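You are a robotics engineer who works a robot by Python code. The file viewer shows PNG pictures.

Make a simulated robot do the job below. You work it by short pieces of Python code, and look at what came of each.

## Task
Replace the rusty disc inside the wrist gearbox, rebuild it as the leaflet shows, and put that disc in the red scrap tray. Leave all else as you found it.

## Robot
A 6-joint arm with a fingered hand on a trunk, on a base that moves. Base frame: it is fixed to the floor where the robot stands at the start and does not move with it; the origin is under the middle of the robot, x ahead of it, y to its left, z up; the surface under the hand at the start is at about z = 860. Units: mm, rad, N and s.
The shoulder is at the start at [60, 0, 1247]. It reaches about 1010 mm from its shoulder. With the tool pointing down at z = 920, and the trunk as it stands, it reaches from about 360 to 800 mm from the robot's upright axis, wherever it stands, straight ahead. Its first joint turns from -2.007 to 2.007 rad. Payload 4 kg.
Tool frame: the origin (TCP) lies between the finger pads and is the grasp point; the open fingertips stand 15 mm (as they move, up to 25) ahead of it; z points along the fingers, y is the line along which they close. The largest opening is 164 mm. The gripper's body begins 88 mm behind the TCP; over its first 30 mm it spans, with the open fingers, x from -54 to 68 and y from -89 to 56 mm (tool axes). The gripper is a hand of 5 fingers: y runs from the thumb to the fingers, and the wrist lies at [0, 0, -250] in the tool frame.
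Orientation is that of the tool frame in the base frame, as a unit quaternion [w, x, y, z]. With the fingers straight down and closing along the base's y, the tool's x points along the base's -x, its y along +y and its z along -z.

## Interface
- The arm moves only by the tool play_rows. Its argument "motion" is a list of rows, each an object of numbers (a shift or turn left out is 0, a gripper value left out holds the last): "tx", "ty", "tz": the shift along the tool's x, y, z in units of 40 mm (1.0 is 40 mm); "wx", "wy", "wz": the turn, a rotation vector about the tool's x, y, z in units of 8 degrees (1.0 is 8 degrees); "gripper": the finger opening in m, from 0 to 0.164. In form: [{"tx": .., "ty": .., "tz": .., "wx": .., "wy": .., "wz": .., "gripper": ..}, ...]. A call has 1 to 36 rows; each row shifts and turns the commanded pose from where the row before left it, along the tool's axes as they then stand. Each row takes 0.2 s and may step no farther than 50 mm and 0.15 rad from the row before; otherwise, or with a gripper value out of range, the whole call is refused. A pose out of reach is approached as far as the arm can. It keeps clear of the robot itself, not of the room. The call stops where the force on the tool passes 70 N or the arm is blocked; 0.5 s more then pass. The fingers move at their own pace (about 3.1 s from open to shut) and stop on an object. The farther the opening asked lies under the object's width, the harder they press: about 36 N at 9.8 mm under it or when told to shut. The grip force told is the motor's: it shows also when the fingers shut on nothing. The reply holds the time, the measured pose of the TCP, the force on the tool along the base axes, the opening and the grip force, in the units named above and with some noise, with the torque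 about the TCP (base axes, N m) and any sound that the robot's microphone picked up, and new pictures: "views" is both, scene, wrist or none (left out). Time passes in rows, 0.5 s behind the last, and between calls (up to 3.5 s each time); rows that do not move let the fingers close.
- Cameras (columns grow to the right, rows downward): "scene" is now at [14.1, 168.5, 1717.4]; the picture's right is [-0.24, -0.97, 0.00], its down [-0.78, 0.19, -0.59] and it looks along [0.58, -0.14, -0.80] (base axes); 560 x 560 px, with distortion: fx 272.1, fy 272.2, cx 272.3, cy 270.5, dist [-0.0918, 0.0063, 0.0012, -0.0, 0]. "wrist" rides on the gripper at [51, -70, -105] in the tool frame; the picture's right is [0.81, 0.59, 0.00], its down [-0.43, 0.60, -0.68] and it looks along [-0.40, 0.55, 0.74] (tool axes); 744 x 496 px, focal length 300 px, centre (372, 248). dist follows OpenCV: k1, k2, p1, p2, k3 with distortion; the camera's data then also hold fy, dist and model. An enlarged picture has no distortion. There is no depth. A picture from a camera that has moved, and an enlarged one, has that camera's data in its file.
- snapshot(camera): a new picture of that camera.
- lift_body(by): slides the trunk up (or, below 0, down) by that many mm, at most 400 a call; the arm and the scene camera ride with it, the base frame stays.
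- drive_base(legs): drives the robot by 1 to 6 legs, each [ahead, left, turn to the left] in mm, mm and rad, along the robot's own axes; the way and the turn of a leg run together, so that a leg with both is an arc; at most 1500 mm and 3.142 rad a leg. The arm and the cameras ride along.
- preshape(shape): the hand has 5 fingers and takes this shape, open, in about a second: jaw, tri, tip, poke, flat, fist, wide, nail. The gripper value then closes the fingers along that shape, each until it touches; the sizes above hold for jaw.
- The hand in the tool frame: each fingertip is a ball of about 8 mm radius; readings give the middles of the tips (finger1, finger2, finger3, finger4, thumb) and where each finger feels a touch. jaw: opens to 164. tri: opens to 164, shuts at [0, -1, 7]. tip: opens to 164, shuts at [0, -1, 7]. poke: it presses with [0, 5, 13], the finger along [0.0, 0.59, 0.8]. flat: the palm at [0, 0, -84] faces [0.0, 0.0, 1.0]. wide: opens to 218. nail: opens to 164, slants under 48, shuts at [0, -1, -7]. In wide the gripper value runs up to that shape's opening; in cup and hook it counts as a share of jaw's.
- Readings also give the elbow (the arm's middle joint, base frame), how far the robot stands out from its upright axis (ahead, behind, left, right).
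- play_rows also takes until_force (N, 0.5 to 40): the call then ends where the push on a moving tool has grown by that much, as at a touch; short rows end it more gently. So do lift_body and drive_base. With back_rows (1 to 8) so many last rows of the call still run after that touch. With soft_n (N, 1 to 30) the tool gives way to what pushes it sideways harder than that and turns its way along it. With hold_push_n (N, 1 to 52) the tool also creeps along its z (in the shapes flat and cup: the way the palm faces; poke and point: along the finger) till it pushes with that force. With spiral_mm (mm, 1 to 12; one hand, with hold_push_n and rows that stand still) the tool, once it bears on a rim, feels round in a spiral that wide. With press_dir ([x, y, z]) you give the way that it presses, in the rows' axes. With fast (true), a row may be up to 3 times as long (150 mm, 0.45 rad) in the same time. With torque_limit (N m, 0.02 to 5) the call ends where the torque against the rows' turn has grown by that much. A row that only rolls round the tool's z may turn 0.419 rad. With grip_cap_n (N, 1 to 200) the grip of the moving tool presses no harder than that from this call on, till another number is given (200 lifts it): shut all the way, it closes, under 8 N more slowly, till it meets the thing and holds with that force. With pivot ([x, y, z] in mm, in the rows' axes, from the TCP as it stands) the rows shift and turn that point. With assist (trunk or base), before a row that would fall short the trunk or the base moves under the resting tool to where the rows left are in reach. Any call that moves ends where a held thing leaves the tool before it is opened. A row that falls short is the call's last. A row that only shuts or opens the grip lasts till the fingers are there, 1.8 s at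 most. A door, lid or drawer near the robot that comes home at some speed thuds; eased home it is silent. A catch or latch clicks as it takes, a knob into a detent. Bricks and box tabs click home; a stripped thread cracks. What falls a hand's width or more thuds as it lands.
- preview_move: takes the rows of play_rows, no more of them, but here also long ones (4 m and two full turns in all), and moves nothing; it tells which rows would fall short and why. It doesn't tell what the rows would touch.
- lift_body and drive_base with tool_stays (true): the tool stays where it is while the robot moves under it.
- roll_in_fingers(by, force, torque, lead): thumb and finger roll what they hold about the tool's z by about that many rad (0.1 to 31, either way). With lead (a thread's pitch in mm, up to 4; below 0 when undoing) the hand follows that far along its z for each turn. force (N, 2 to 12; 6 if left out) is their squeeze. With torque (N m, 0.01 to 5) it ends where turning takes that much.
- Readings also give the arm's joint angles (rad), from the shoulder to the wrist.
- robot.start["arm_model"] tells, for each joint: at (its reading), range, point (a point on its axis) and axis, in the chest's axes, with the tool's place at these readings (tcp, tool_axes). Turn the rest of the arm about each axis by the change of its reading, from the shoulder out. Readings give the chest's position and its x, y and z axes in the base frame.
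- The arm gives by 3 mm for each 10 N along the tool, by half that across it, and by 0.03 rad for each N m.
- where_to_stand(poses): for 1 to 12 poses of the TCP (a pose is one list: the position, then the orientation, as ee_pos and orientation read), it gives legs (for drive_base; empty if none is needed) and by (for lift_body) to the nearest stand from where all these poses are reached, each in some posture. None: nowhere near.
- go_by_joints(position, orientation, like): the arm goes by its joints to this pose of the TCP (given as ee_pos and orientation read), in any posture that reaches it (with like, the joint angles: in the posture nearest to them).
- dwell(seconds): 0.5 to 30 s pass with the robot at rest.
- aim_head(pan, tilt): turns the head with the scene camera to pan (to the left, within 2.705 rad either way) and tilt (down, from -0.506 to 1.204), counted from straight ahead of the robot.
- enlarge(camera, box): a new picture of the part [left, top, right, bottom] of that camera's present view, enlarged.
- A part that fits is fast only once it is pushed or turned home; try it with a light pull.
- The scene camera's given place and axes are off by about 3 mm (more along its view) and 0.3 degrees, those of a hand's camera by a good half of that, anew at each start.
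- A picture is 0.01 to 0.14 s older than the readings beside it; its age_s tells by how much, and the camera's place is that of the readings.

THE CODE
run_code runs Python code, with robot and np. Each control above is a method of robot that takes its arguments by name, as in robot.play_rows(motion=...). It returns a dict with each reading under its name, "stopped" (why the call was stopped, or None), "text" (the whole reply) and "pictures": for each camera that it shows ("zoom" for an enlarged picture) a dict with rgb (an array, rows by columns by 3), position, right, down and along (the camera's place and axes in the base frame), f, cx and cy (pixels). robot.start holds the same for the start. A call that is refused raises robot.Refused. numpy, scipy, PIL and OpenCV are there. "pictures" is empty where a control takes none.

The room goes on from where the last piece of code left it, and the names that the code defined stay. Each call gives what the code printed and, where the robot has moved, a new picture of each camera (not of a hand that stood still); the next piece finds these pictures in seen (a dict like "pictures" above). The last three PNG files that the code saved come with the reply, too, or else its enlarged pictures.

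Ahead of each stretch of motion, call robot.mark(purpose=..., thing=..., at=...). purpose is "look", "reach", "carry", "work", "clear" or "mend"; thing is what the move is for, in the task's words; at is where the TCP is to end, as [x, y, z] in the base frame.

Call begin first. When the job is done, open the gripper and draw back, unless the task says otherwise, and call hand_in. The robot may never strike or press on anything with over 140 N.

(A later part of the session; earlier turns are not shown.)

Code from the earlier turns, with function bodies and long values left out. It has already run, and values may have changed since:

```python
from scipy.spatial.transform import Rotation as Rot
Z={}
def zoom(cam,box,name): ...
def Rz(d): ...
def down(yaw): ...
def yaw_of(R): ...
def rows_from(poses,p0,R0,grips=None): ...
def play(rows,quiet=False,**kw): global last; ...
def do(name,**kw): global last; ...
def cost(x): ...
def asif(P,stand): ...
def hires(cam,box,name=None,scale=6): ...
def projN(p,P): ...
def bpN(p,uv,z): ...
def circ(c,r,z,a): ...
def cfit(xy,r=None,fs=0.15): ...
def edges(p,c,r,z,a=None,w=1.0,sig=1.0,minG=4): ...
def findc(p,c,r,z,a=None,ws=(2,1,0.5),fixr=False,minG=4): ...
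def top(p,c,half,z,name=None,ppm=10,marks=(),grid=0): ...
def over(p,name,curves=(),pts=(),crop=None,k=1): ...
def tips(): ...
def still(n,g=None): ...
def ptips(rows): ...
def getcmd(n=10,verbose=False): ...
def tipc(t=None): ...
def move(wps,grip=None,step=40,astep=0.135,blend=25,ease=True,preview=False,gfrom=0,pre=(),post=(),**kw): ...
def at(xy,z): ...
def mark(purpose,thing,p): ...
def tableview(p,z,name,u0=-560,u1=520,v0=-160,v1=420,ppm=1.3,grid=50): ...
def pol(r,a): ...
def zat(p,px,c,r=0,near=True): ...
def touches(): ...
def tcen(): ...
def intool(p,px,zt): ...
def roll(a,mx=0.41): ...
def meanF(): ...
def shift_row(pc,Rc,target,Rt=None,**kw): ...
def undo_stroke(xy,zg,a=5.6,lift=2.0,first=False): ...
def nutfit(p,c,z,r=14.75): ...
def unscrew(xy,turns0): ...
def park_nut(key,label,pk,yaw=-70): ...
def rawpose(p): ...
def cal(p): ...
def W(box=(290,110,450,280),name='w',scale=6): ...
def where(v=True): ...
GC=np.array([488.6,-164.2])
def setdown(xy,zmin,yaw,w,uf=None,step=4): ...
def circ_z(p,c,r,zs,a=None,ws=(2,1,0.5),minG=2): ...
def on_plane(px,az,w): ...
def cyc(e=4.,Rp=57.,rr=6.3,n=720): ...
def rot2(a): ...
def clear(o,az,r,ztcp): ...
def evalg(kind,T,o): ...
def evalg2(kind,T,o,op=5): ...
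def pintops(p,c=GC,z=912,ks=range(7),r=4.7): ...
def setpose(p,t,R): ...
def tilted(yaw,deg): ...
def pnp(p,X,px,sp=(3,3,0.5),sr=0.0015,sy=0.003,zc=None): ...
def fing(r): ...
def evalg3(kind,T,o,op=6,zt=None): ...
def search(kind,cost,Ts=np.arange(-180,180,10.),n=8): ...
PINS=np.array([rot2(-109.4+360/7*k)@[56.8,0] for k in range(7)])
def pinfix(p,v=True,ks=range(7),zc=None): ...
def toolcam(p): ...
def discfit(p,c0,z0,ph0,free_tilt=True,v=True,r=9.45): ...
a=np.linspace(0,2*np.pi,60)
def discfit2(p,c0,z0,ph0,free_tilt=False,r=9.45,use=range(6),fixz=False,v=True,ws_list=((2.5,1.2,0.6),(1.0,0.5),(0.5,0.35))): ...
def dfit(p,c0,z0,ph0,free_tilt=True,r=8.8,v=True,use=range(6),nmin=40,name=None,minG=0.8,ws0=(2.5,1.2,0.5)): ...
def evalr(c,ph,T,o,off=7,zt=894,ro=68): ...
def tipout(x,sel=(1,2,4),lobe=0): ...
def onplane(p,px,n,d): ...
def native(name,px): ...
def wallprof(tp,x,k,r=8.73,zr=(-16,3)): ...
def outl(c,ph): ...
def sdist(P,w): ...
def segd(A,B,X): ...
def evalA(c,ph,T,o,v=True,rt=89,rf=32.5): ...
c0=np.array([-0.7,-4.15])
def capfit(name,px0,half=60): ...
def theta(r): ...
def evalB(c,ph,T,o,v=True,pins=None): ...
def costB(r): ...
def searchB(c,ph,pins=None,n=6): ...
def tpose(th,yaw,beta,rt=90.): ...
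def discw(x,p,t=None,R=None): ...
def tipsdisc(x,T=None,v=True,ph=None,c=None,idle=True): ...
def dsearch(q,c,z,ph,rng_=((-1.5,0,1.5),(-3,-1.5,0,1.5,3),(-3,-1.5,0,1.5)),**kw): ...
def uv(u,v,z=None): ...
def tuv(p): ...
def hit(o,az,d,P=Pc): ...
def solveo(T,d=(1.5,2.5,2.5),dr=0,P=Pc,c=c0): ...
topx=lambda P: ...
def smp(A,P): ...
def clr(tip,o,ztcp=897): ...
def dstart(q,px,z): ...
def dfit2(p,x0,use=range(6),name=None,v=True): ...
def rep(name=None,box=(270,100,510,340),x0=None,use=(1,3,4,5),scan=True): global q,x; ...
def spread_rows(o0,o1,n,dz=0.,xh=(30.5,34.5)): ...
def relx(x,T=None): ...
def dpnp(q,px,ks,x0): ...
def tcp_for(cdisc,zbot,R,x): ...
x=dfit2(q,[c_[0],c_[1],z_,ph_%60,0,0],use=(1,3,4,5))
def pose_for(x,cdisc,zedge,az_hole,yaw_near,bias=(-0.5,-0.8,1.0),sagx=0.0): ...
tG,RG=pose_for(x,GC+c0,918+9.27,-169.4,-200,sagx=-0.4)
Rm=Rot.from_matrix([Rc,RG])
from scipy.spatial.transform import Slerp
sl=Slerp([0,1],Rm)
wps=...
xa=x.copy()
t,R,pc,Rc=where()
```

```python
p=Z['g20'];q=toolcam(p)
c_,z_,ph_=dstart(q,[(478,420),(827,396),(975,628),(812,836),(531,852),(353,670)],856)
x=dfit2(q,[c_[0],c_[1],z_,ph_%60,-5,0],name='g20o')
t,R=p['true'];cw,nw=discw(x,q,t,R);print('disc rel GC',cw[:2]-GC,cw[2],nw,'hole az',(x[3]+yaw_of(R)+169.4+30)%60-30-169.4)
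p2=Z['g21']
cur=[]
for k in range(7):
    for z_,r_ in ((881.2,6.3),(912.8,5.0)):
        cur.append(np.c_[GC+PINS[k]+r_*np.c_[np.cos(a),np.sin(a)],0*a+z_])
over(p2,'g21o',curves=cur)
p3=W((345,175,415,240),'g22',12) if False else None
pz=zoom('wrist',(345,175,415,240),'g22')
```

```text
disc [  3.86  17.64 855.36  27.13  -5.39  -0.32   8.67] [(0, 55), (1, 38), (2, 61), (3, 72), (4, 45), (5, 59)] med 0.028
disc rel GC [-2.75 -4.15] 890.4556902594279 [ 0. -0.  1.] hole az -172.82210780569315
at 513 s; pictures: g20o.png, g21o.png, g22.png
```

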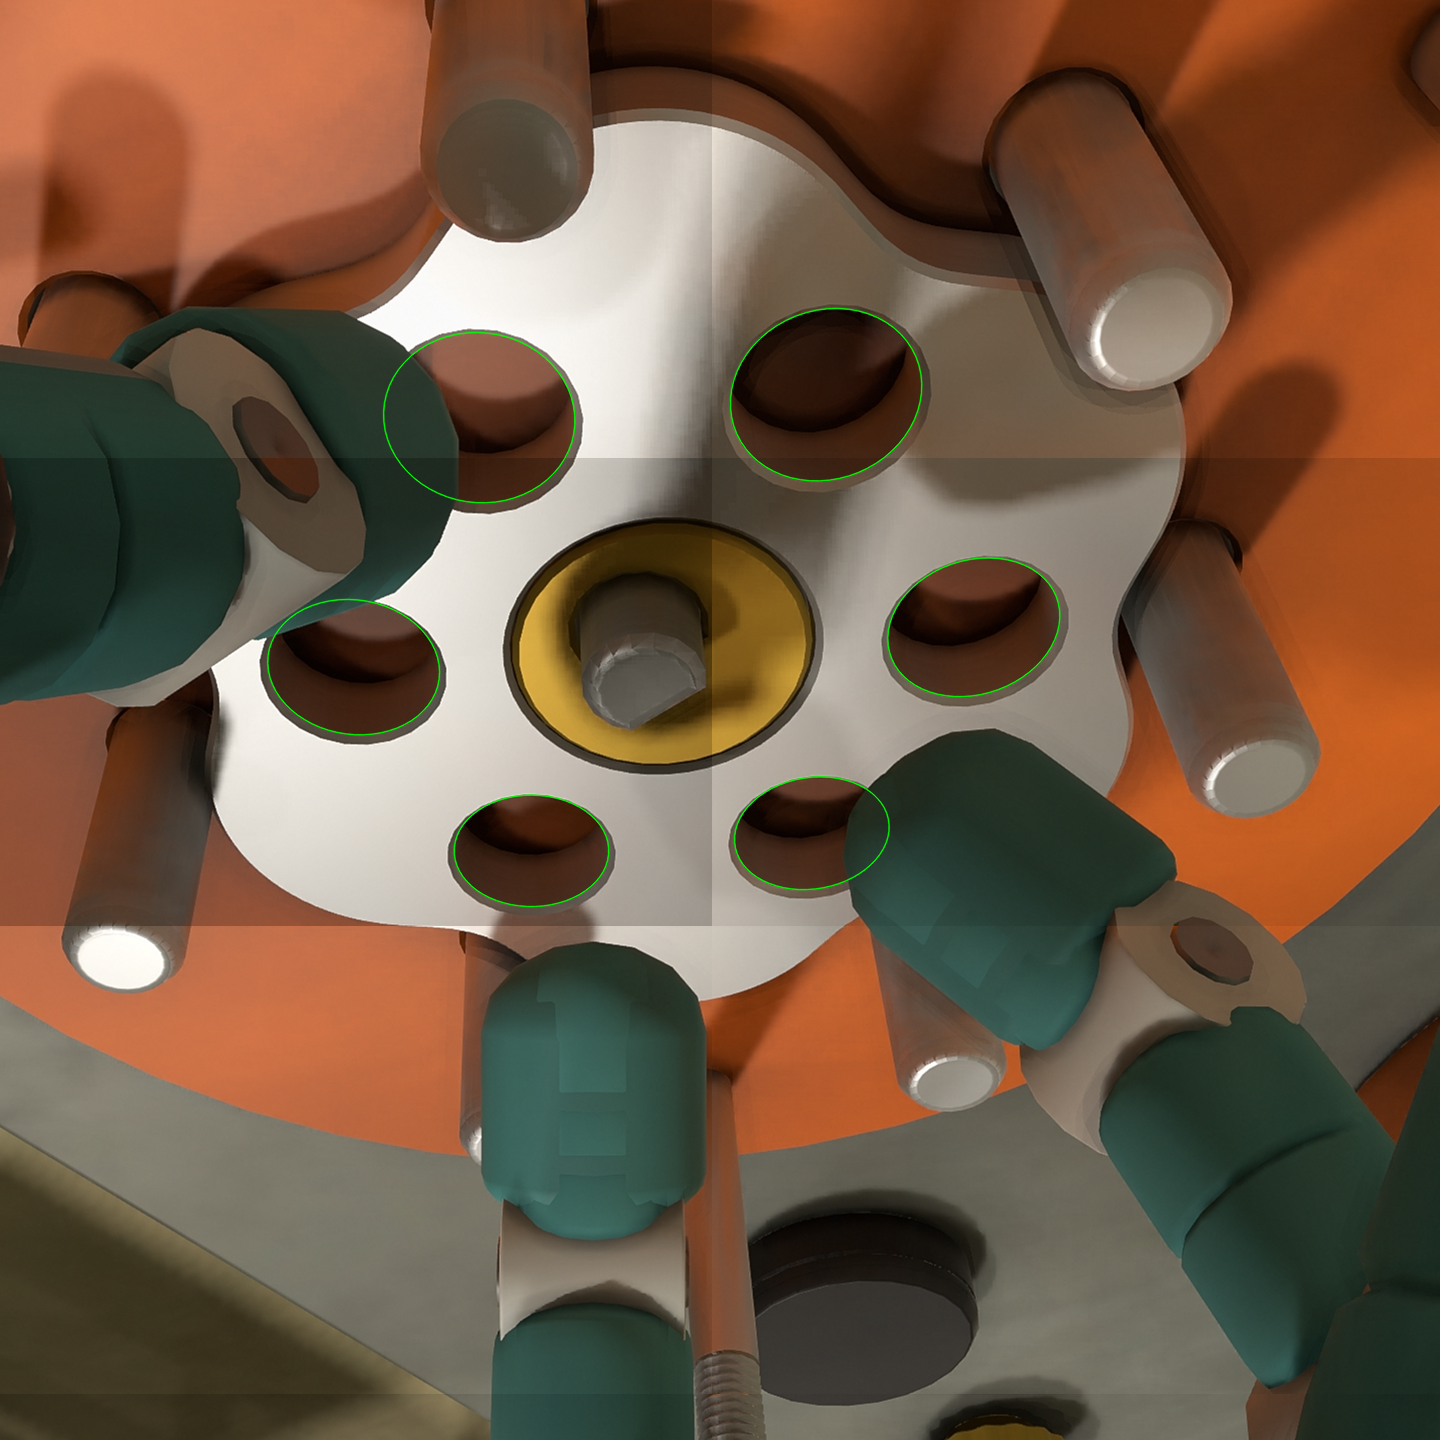

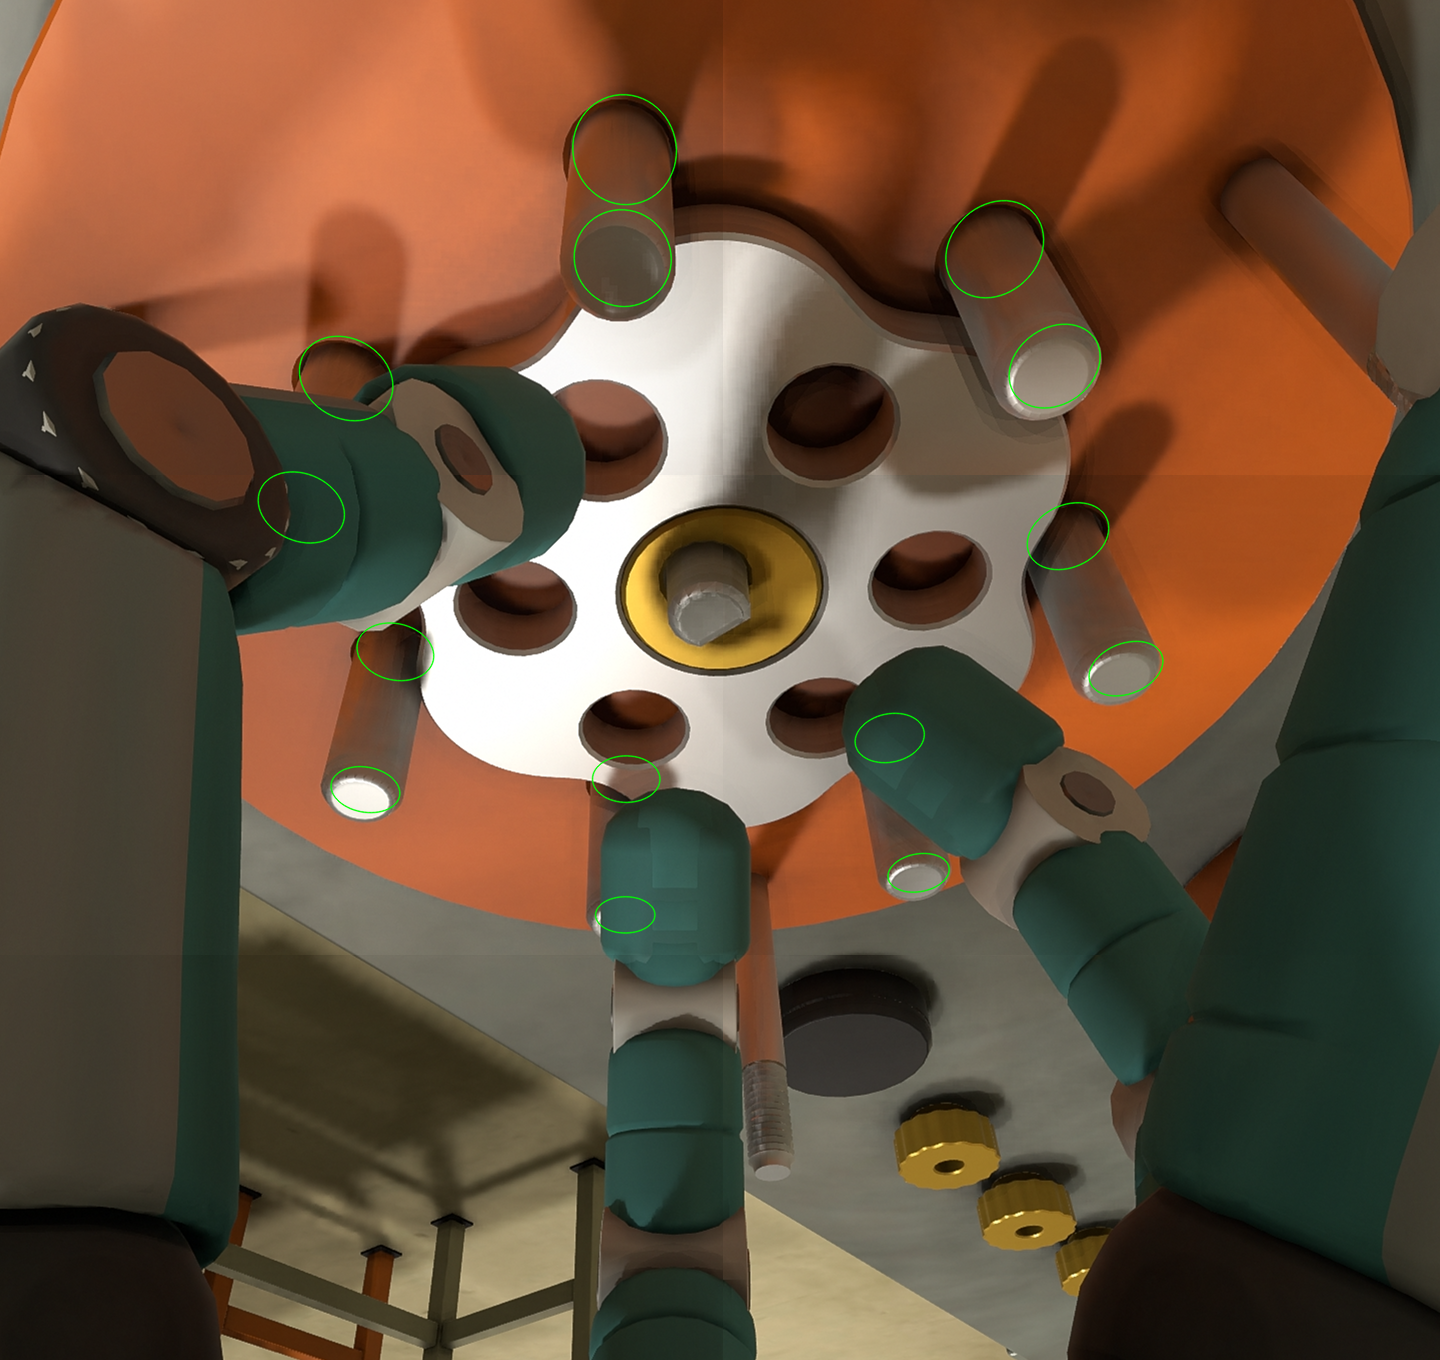

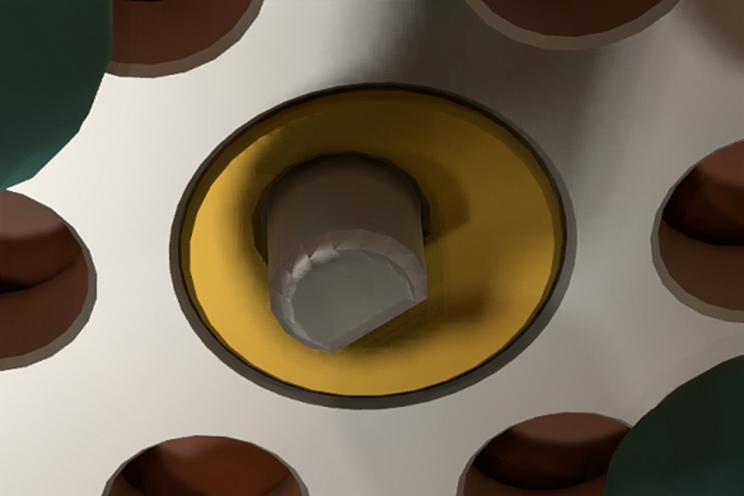

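```python
pf=pinfix(Z['g21'])
t,R=pf['true'];cw,nw=discw(x,q,t,R);print('disc rel GC',cw[:2]-GC,cw[2],nw,'hole az',(x[3]+yaw_of(R)+169.4+30)%60-30-169.4)
p20=setpose(Z['g20'],t,R)
e_=bpN(p20,np.array([(631,729),(706,687)],float),901.0)[:,:2];d=e_[1]-e_[0];print('flat',e_-GC,'normal az',np.degrees(np.arctan2(d[1],d[0]))-90,np.degrees(np.arctan2(d[1],d[0]))+90)
Pd,Nd=outl(cw[:2]-GC,(x[3]+yaw_of(R)))
print([round(sdist(Pd,pp)-6,2) for pp in PINS])
over(p20,'g20o',curves=[np.c_[GC+Pd,0*Pd[:,0]+890.4]])
for ph in (-173,-172,-171,-170,-169.4,-168,-167,-166):
    Pd,Nd=outl(4.0*rot2(-109.4)[:,0],ph);print(ph,[round(sdist(Pd,pp)-6,2) for pp in PINS])
```

```text
pinfix n=5 rms 0.14 [ 497.6  -150.43  933.5 ] rel [ 9.   13.77] yaw 160.07 tilt [-1.71 -5.05] moved [ 1.34  0.41 -0.58]
disc rel GC [-1.39 -3.73] 889.8668877401224 [ 0. -0.  1.] hole az -172.79850087812324
flat [[-4.36 -1.36]
 [ 3.81 -4.46]] normal az -110.7662708972317 69.2337291027683
[-0.61, 1.46, 1.4, 0.65, -0.24, -1.01, -1.36]
-173 [-0.67, 1.44, 1.43, 0.68, -0.21, -1.0, -1.37]
-172 [-0.34, 1.13, 1.05, 0.5, -0.15, -0.71, -0.96]
-171 [-0.08, 0.77, 0.68, 0.33, -0.07, -0.41, -0.54]
-170 [0.07, 0.37, 0.32, 0.18, 0.03, -0.08, -0.12]
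-169.4 [0.1, 0.13, 0.12, 0.1, 0.1, 0.12, 0.13]
-168 [-0.04, -0.46, -0.34, -0.05, 0.3, 0.61, 0.69]
-167 [-0.28, -0.88, -0.65, -0.14, 0.46, 0.97, 1.06]
-166 [-0.6, -1.29, -0.94, -0.2, 0.65, 1.35, 1.38]
at 513 s; pictures: g20o.png
```

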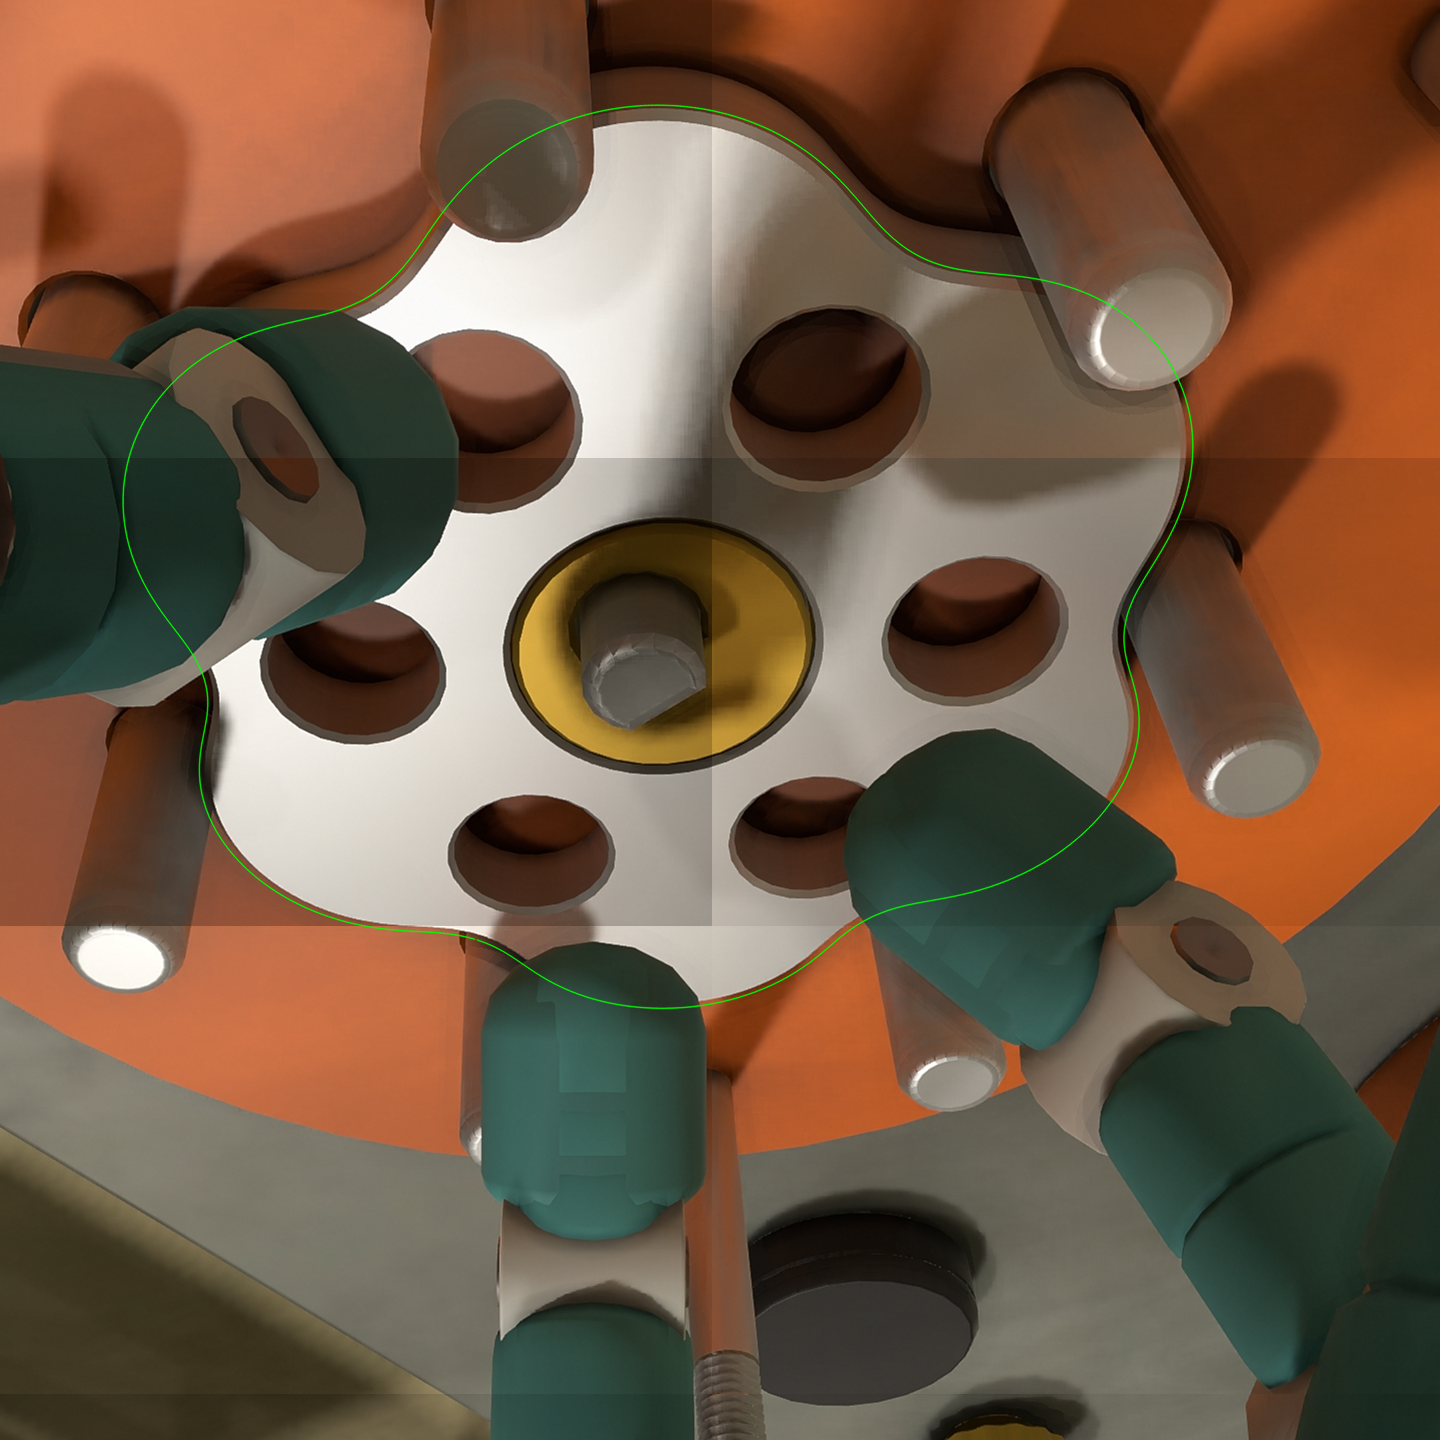

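```python
cG=cw[:2].copy()
Y0=-202.8
tN=cG-22.6*rot2(Y0)[:,1]
mark('mend','spare disc',at(tN,899))
move([(at(tN,915),down(Y0)),(at(tN,905),down(Y0))],grip=77,step=10,blend=3,post=[{}],grip_cap_n=10)
move([(at(tN,897.5),down(Y0))],step=3,until_force=2.5)
rep('g23',x0=[0.8,23.4,890.5,30,0,0])
```

```text
{'stopped': None, 'time_s': 514.1, 'ee_pos': [496.7, -148.4, 905.2], 'force': [0.3, 0.5, 3.0], 'moment': [-0.1, 0.07, -0.01], 'grip_width': 76.7, 'finger_force': 0.0, 'joint angles': [-0.002, 0.534, 0.0, 2.304, -0.009, 0.305, 1.651]} yaw 156.9 zaxis [  -0.2   -0.2 -100. ]
   > touch: [-, [42.9, 50.4, -7.1], [-41.0, 53.6, -7.2], -, -]
   > joints allow a turn about the tool's z of: [1.396, -4.538]
   > stops so far: 2, the hardest at 105 N
{'stopped': "stopped in row 4: the force on the tool changed by as much as was asked; the commanded pose now lies on the row's line, as far along as the tool got", 'time_s': 515.6, 'ee_pos': [495.5, -146.8, 900.8], 'force': [2.0, 2.3, 0.7], 'moment': [-0.01, 0.06, -0.03], 'grip_width': 76.4, 'finger_force': 0.0, 'joint angles': [-0.009, 0.546, 0.0, 2.299, -0.028, 0.3, 1.677]} yaw 157.0 zaxis [  -1.    -0.8 -100. ]
   > touch: [-, [44.3, 50.9, -11.3], [-41.5, 54.8, -10.6], -, -]
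   > joints allow a turn about the tool's z of: [1.396, -4.538]
   > stops so far: 2, the hardest at 105 N
   > stopped in row 4: the force on the tool changed by as much as was asked; the commanded pose now lies on the row's line, as far along as the tool got
F tool [ 0.95 -2.9  -0.7 ] Fz 0.7 cmd [ 496.07 -146.95  900.97] grip 76.4 0.0
touch [None, [44.3, 50.9, -11.3], [-41.5, 54.8, -10.6], None, None]
[[ 111.91  -36.96  -10.86]
 [  27.04   37.18    7.04]
 [ -27.     37.02    7.27]
 [-112.18  -36.94  -10.75]
 [  -0.08  -47.07    7.17]]
disc [  0.08  24.47 888.23  30.23  -0.98   0.09   8.67] [(1, 69), (3, 69), (4, 65), (5, 66)] med 0.027
th [ -0.3 -71.6  13.2] wall gap 25.2 
f2 [-27.1  12.8  14.1] wall gap 5.7 touch [-44.3  26.4  32.6]
f3 [27.  12.4 13.9] wall gap 5.3 touch [41.5 29.9 32. ]
at 516 s; pictures: scene, wrist, g23.png, g23o.png
```

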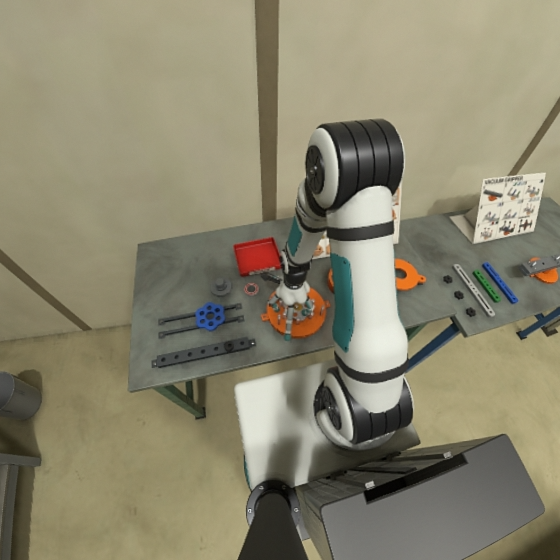

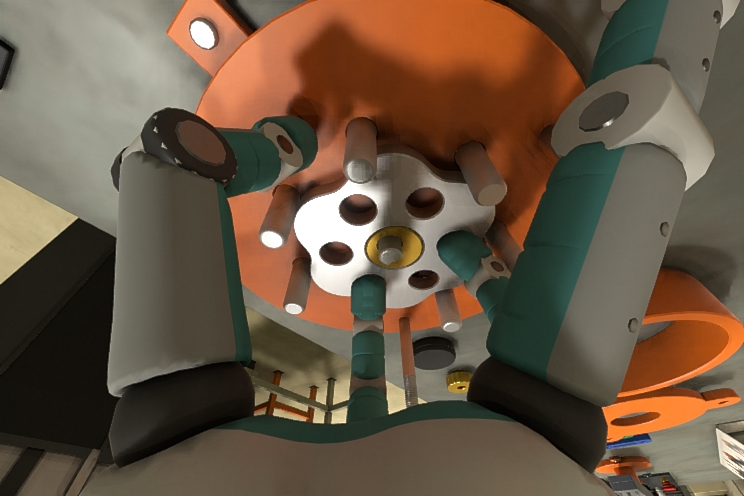

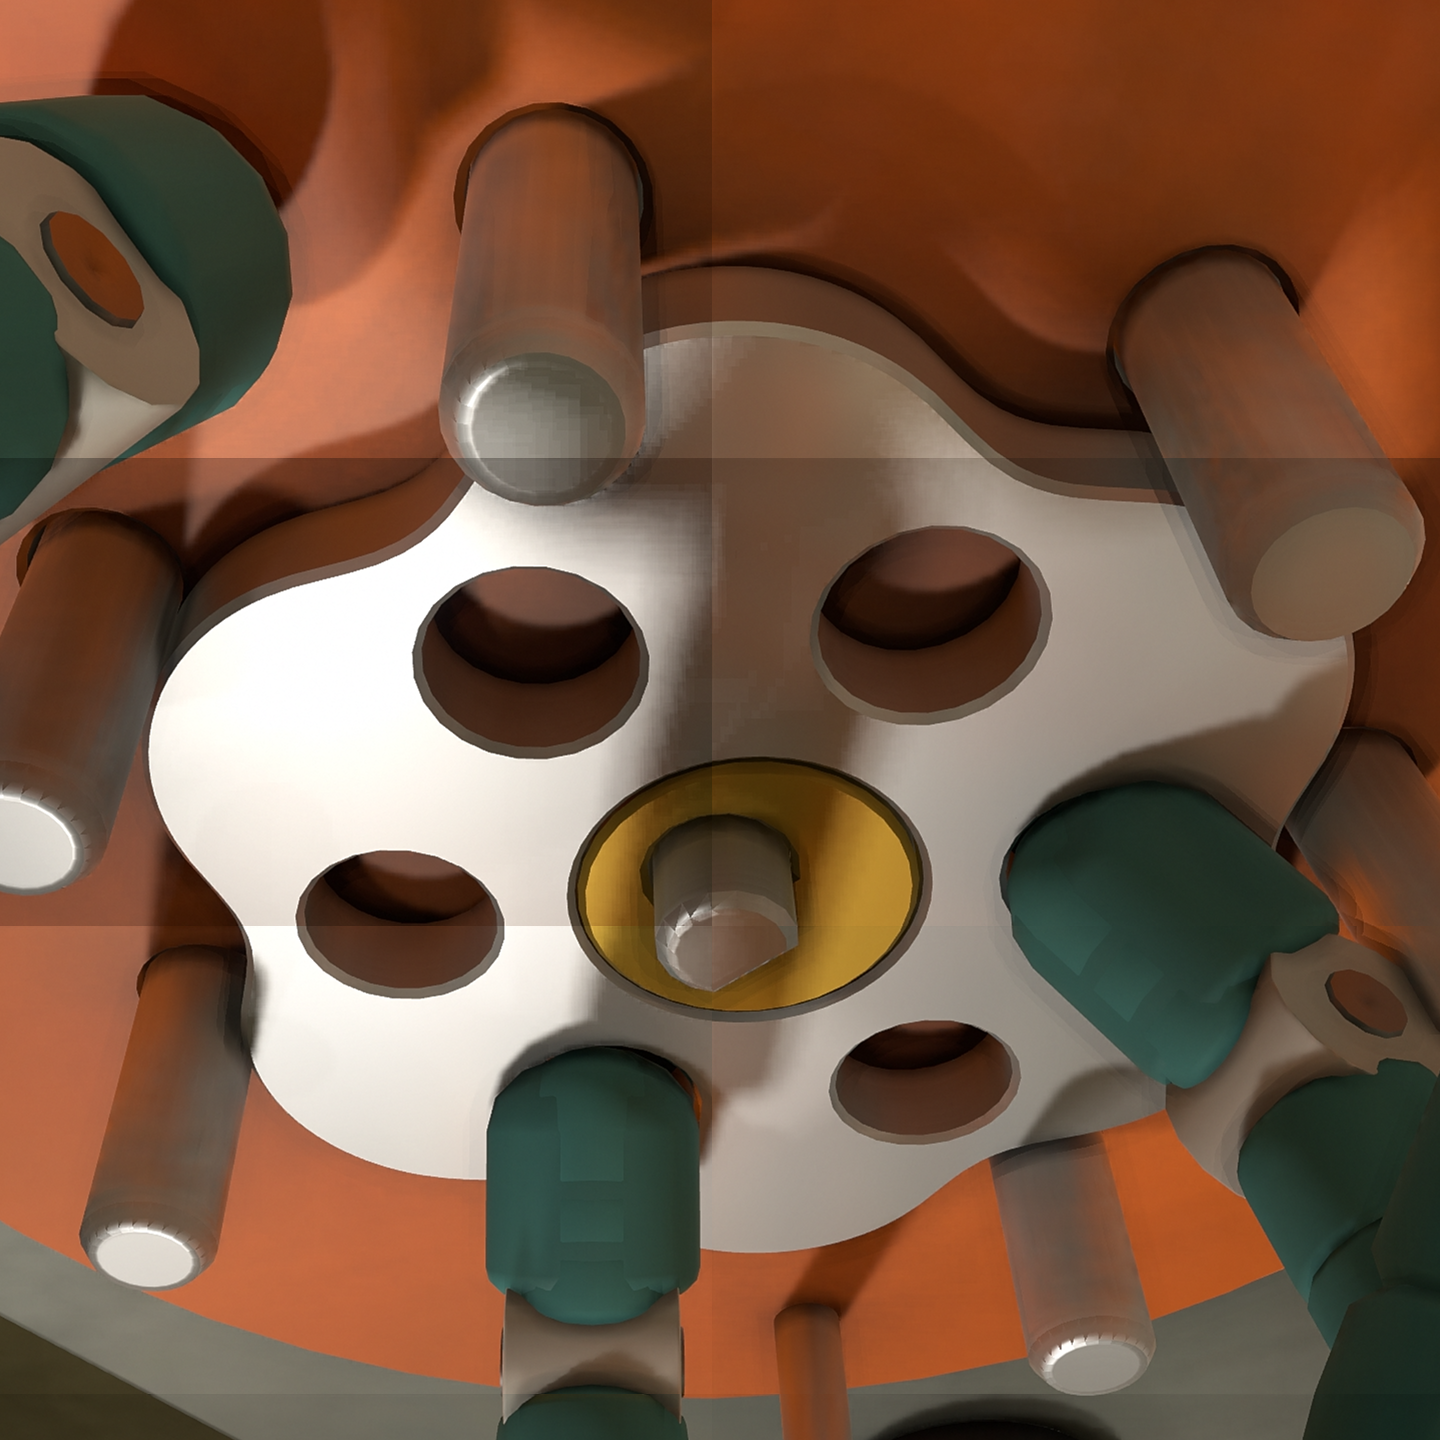

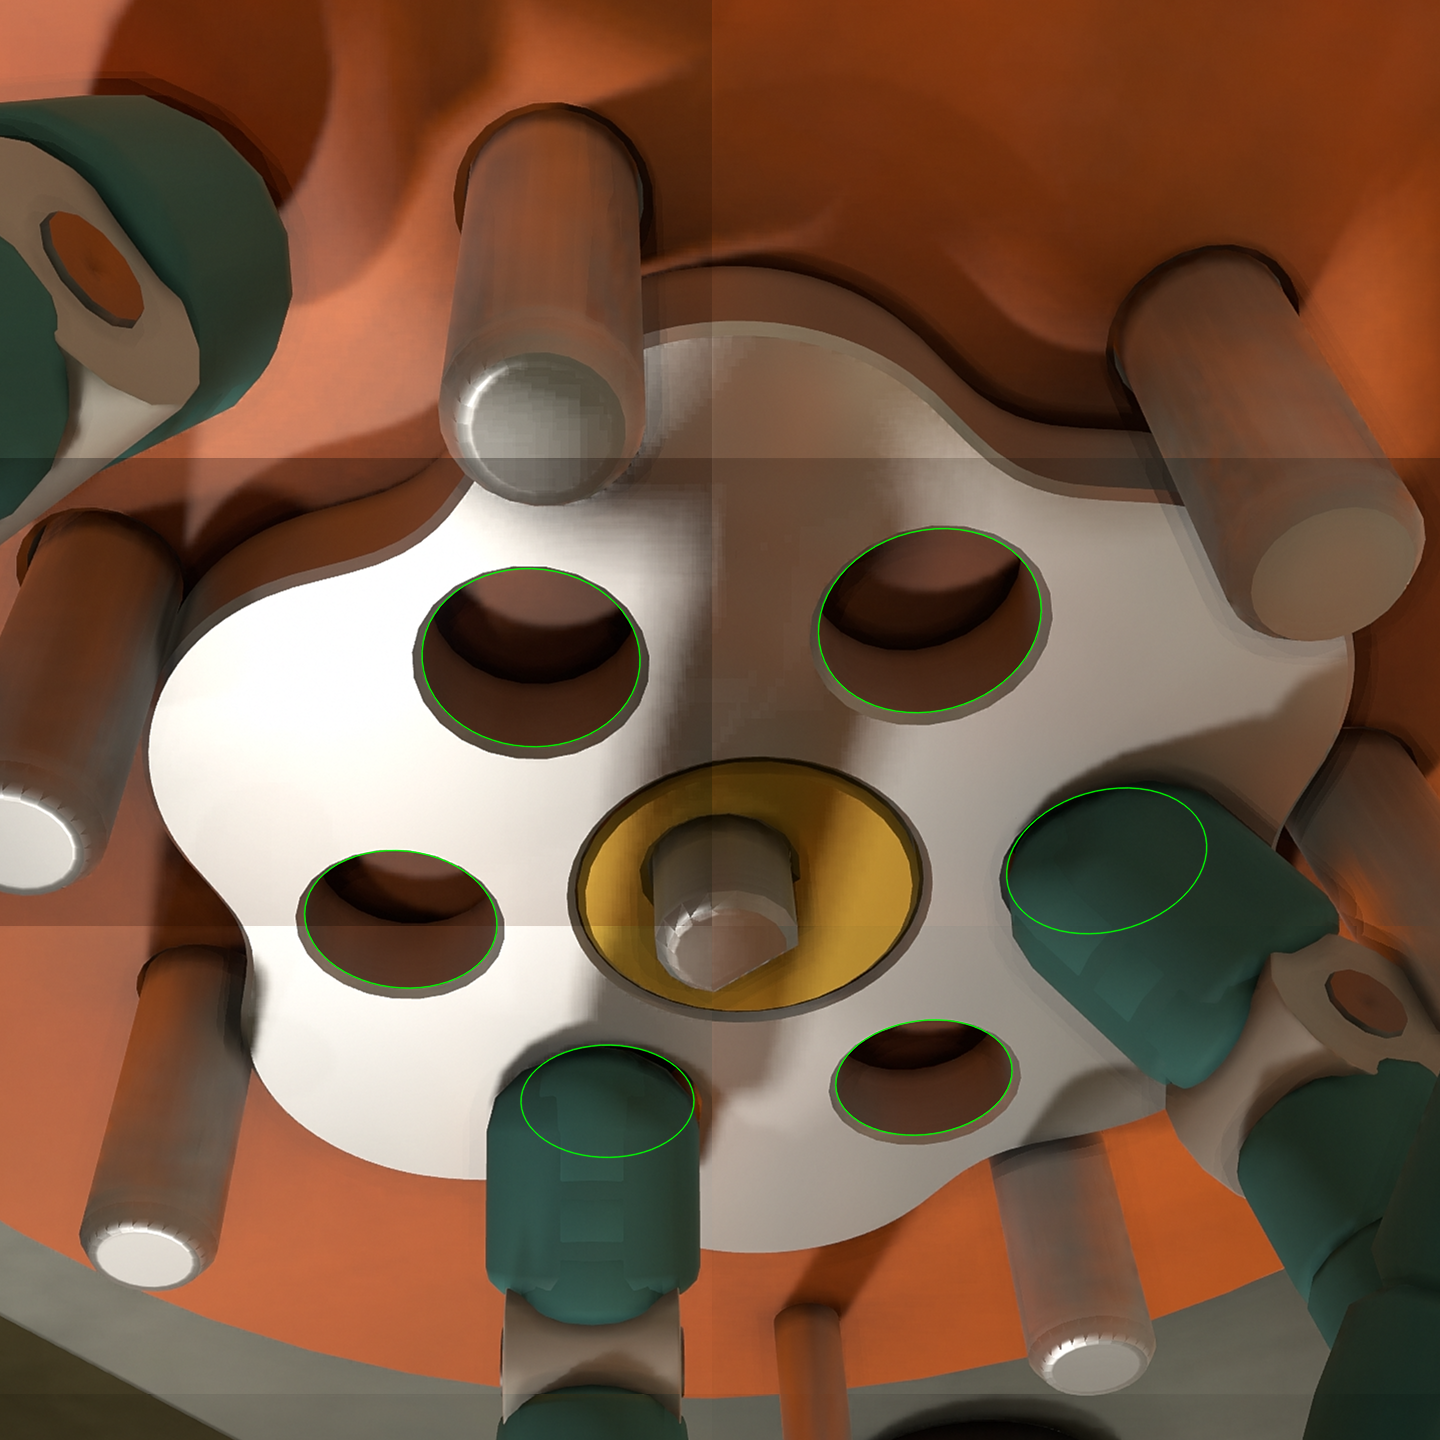

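```python
def spin_rows(cxy,deg,n,dz=0.,g=None):
    pc,Rc,_=getcmd();ps=[]
    for i in range(1,n+1):
        A=Rz(deg*i/n);c=np.r_[cxy,0];ps.append((c+A@(pc-c)-[0,0,dz*i/n],A@Rc))
    return rows_from(ps,pc,Rc,[g]*n if g else None)
rows=[{'gripper':0.070,'tz':1.0/40},{'tz':1.0/40}]+spin_rows(cG,5.0,3)+[{},{}]
play(rows,until_force=8)
def seated(name,x0,box=(270,100,510,340)):
    rep(name,x0=x0,box=box);t,R=Z[name]['true'];cw,nw=discw(x,q,t,R)
    print('disc rel GC',cw[:2]-GC,cw[2],nw*100,'hole az',(x[3]+yaw_of(R)+169.4+30)%60-30-169.4)
seated('g24',[0.3,23.5,890,28,0,0])
```

```text
{'stopped': None, 'time_s': 517.1, 'ee_pos': [494.7, -145.4, 899.0], 'force': [0.5, 1.2, 0.3], 'moment': [-0.03, 0.02, -0.03], 'grip_width': 68.4, 'finger_force': 0.0, 'joint angles': [-0.003, 0.55, 0.0, 2.307, -0.017, 0.284, 1.573]} yaw 162.2 zaxis [  -0.3   -0.4 -100. ]
   > mean force: [0.96, 1.79, 0.52]
   > touch: [-, [42.5, 53.3, -13.1], [-41.7, 51.9, -13.1], -, -]
   > joints allow a turn about the tool's z of: [1.396, -4.538]
   > stops so far: 2, the hardest at 105 N
F tool [ 0.37 -2.   -0.52] Fz 0.52 cmd [ 494.06 -146.27  899.  ] grip 68.4 0.0
touch [None, [42.5, 53.3, -13.1], [-41.7, 51.9, -13.1], None, None]
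[[ 113.02  -36.84  -10.81]
 [  24.84   35.96    7.1 ]
 [ -24.98   34.82    7.14]
 [-112.12  -35.75  -10.98]
 [   0.03  -42.8     6.99]]
disc [ -0.25  23.21 890.45  24.94  -0.58  -0.21   8.67] [(1, 72), (3, 69), (4, 62), (5, 64)] med 0.027
th [  6.  -65.7  11.4] wall gap 19.3 
f2 [-25.6  10.5  11.8] wall gap 3.2 touch [-44.7  26.1  32.2]
f3 [24.1 13.8 11.7] wall gap 4.9 touch [39.3 32.1 32. ]
disc rel GC [-2.99 -2.21] 890.3742698666802 [  0.27  -0.23 100.  ] hole az -172.99034229682277
at 517 s; pictures: scene, wrist, g24.png, g24o.png
```

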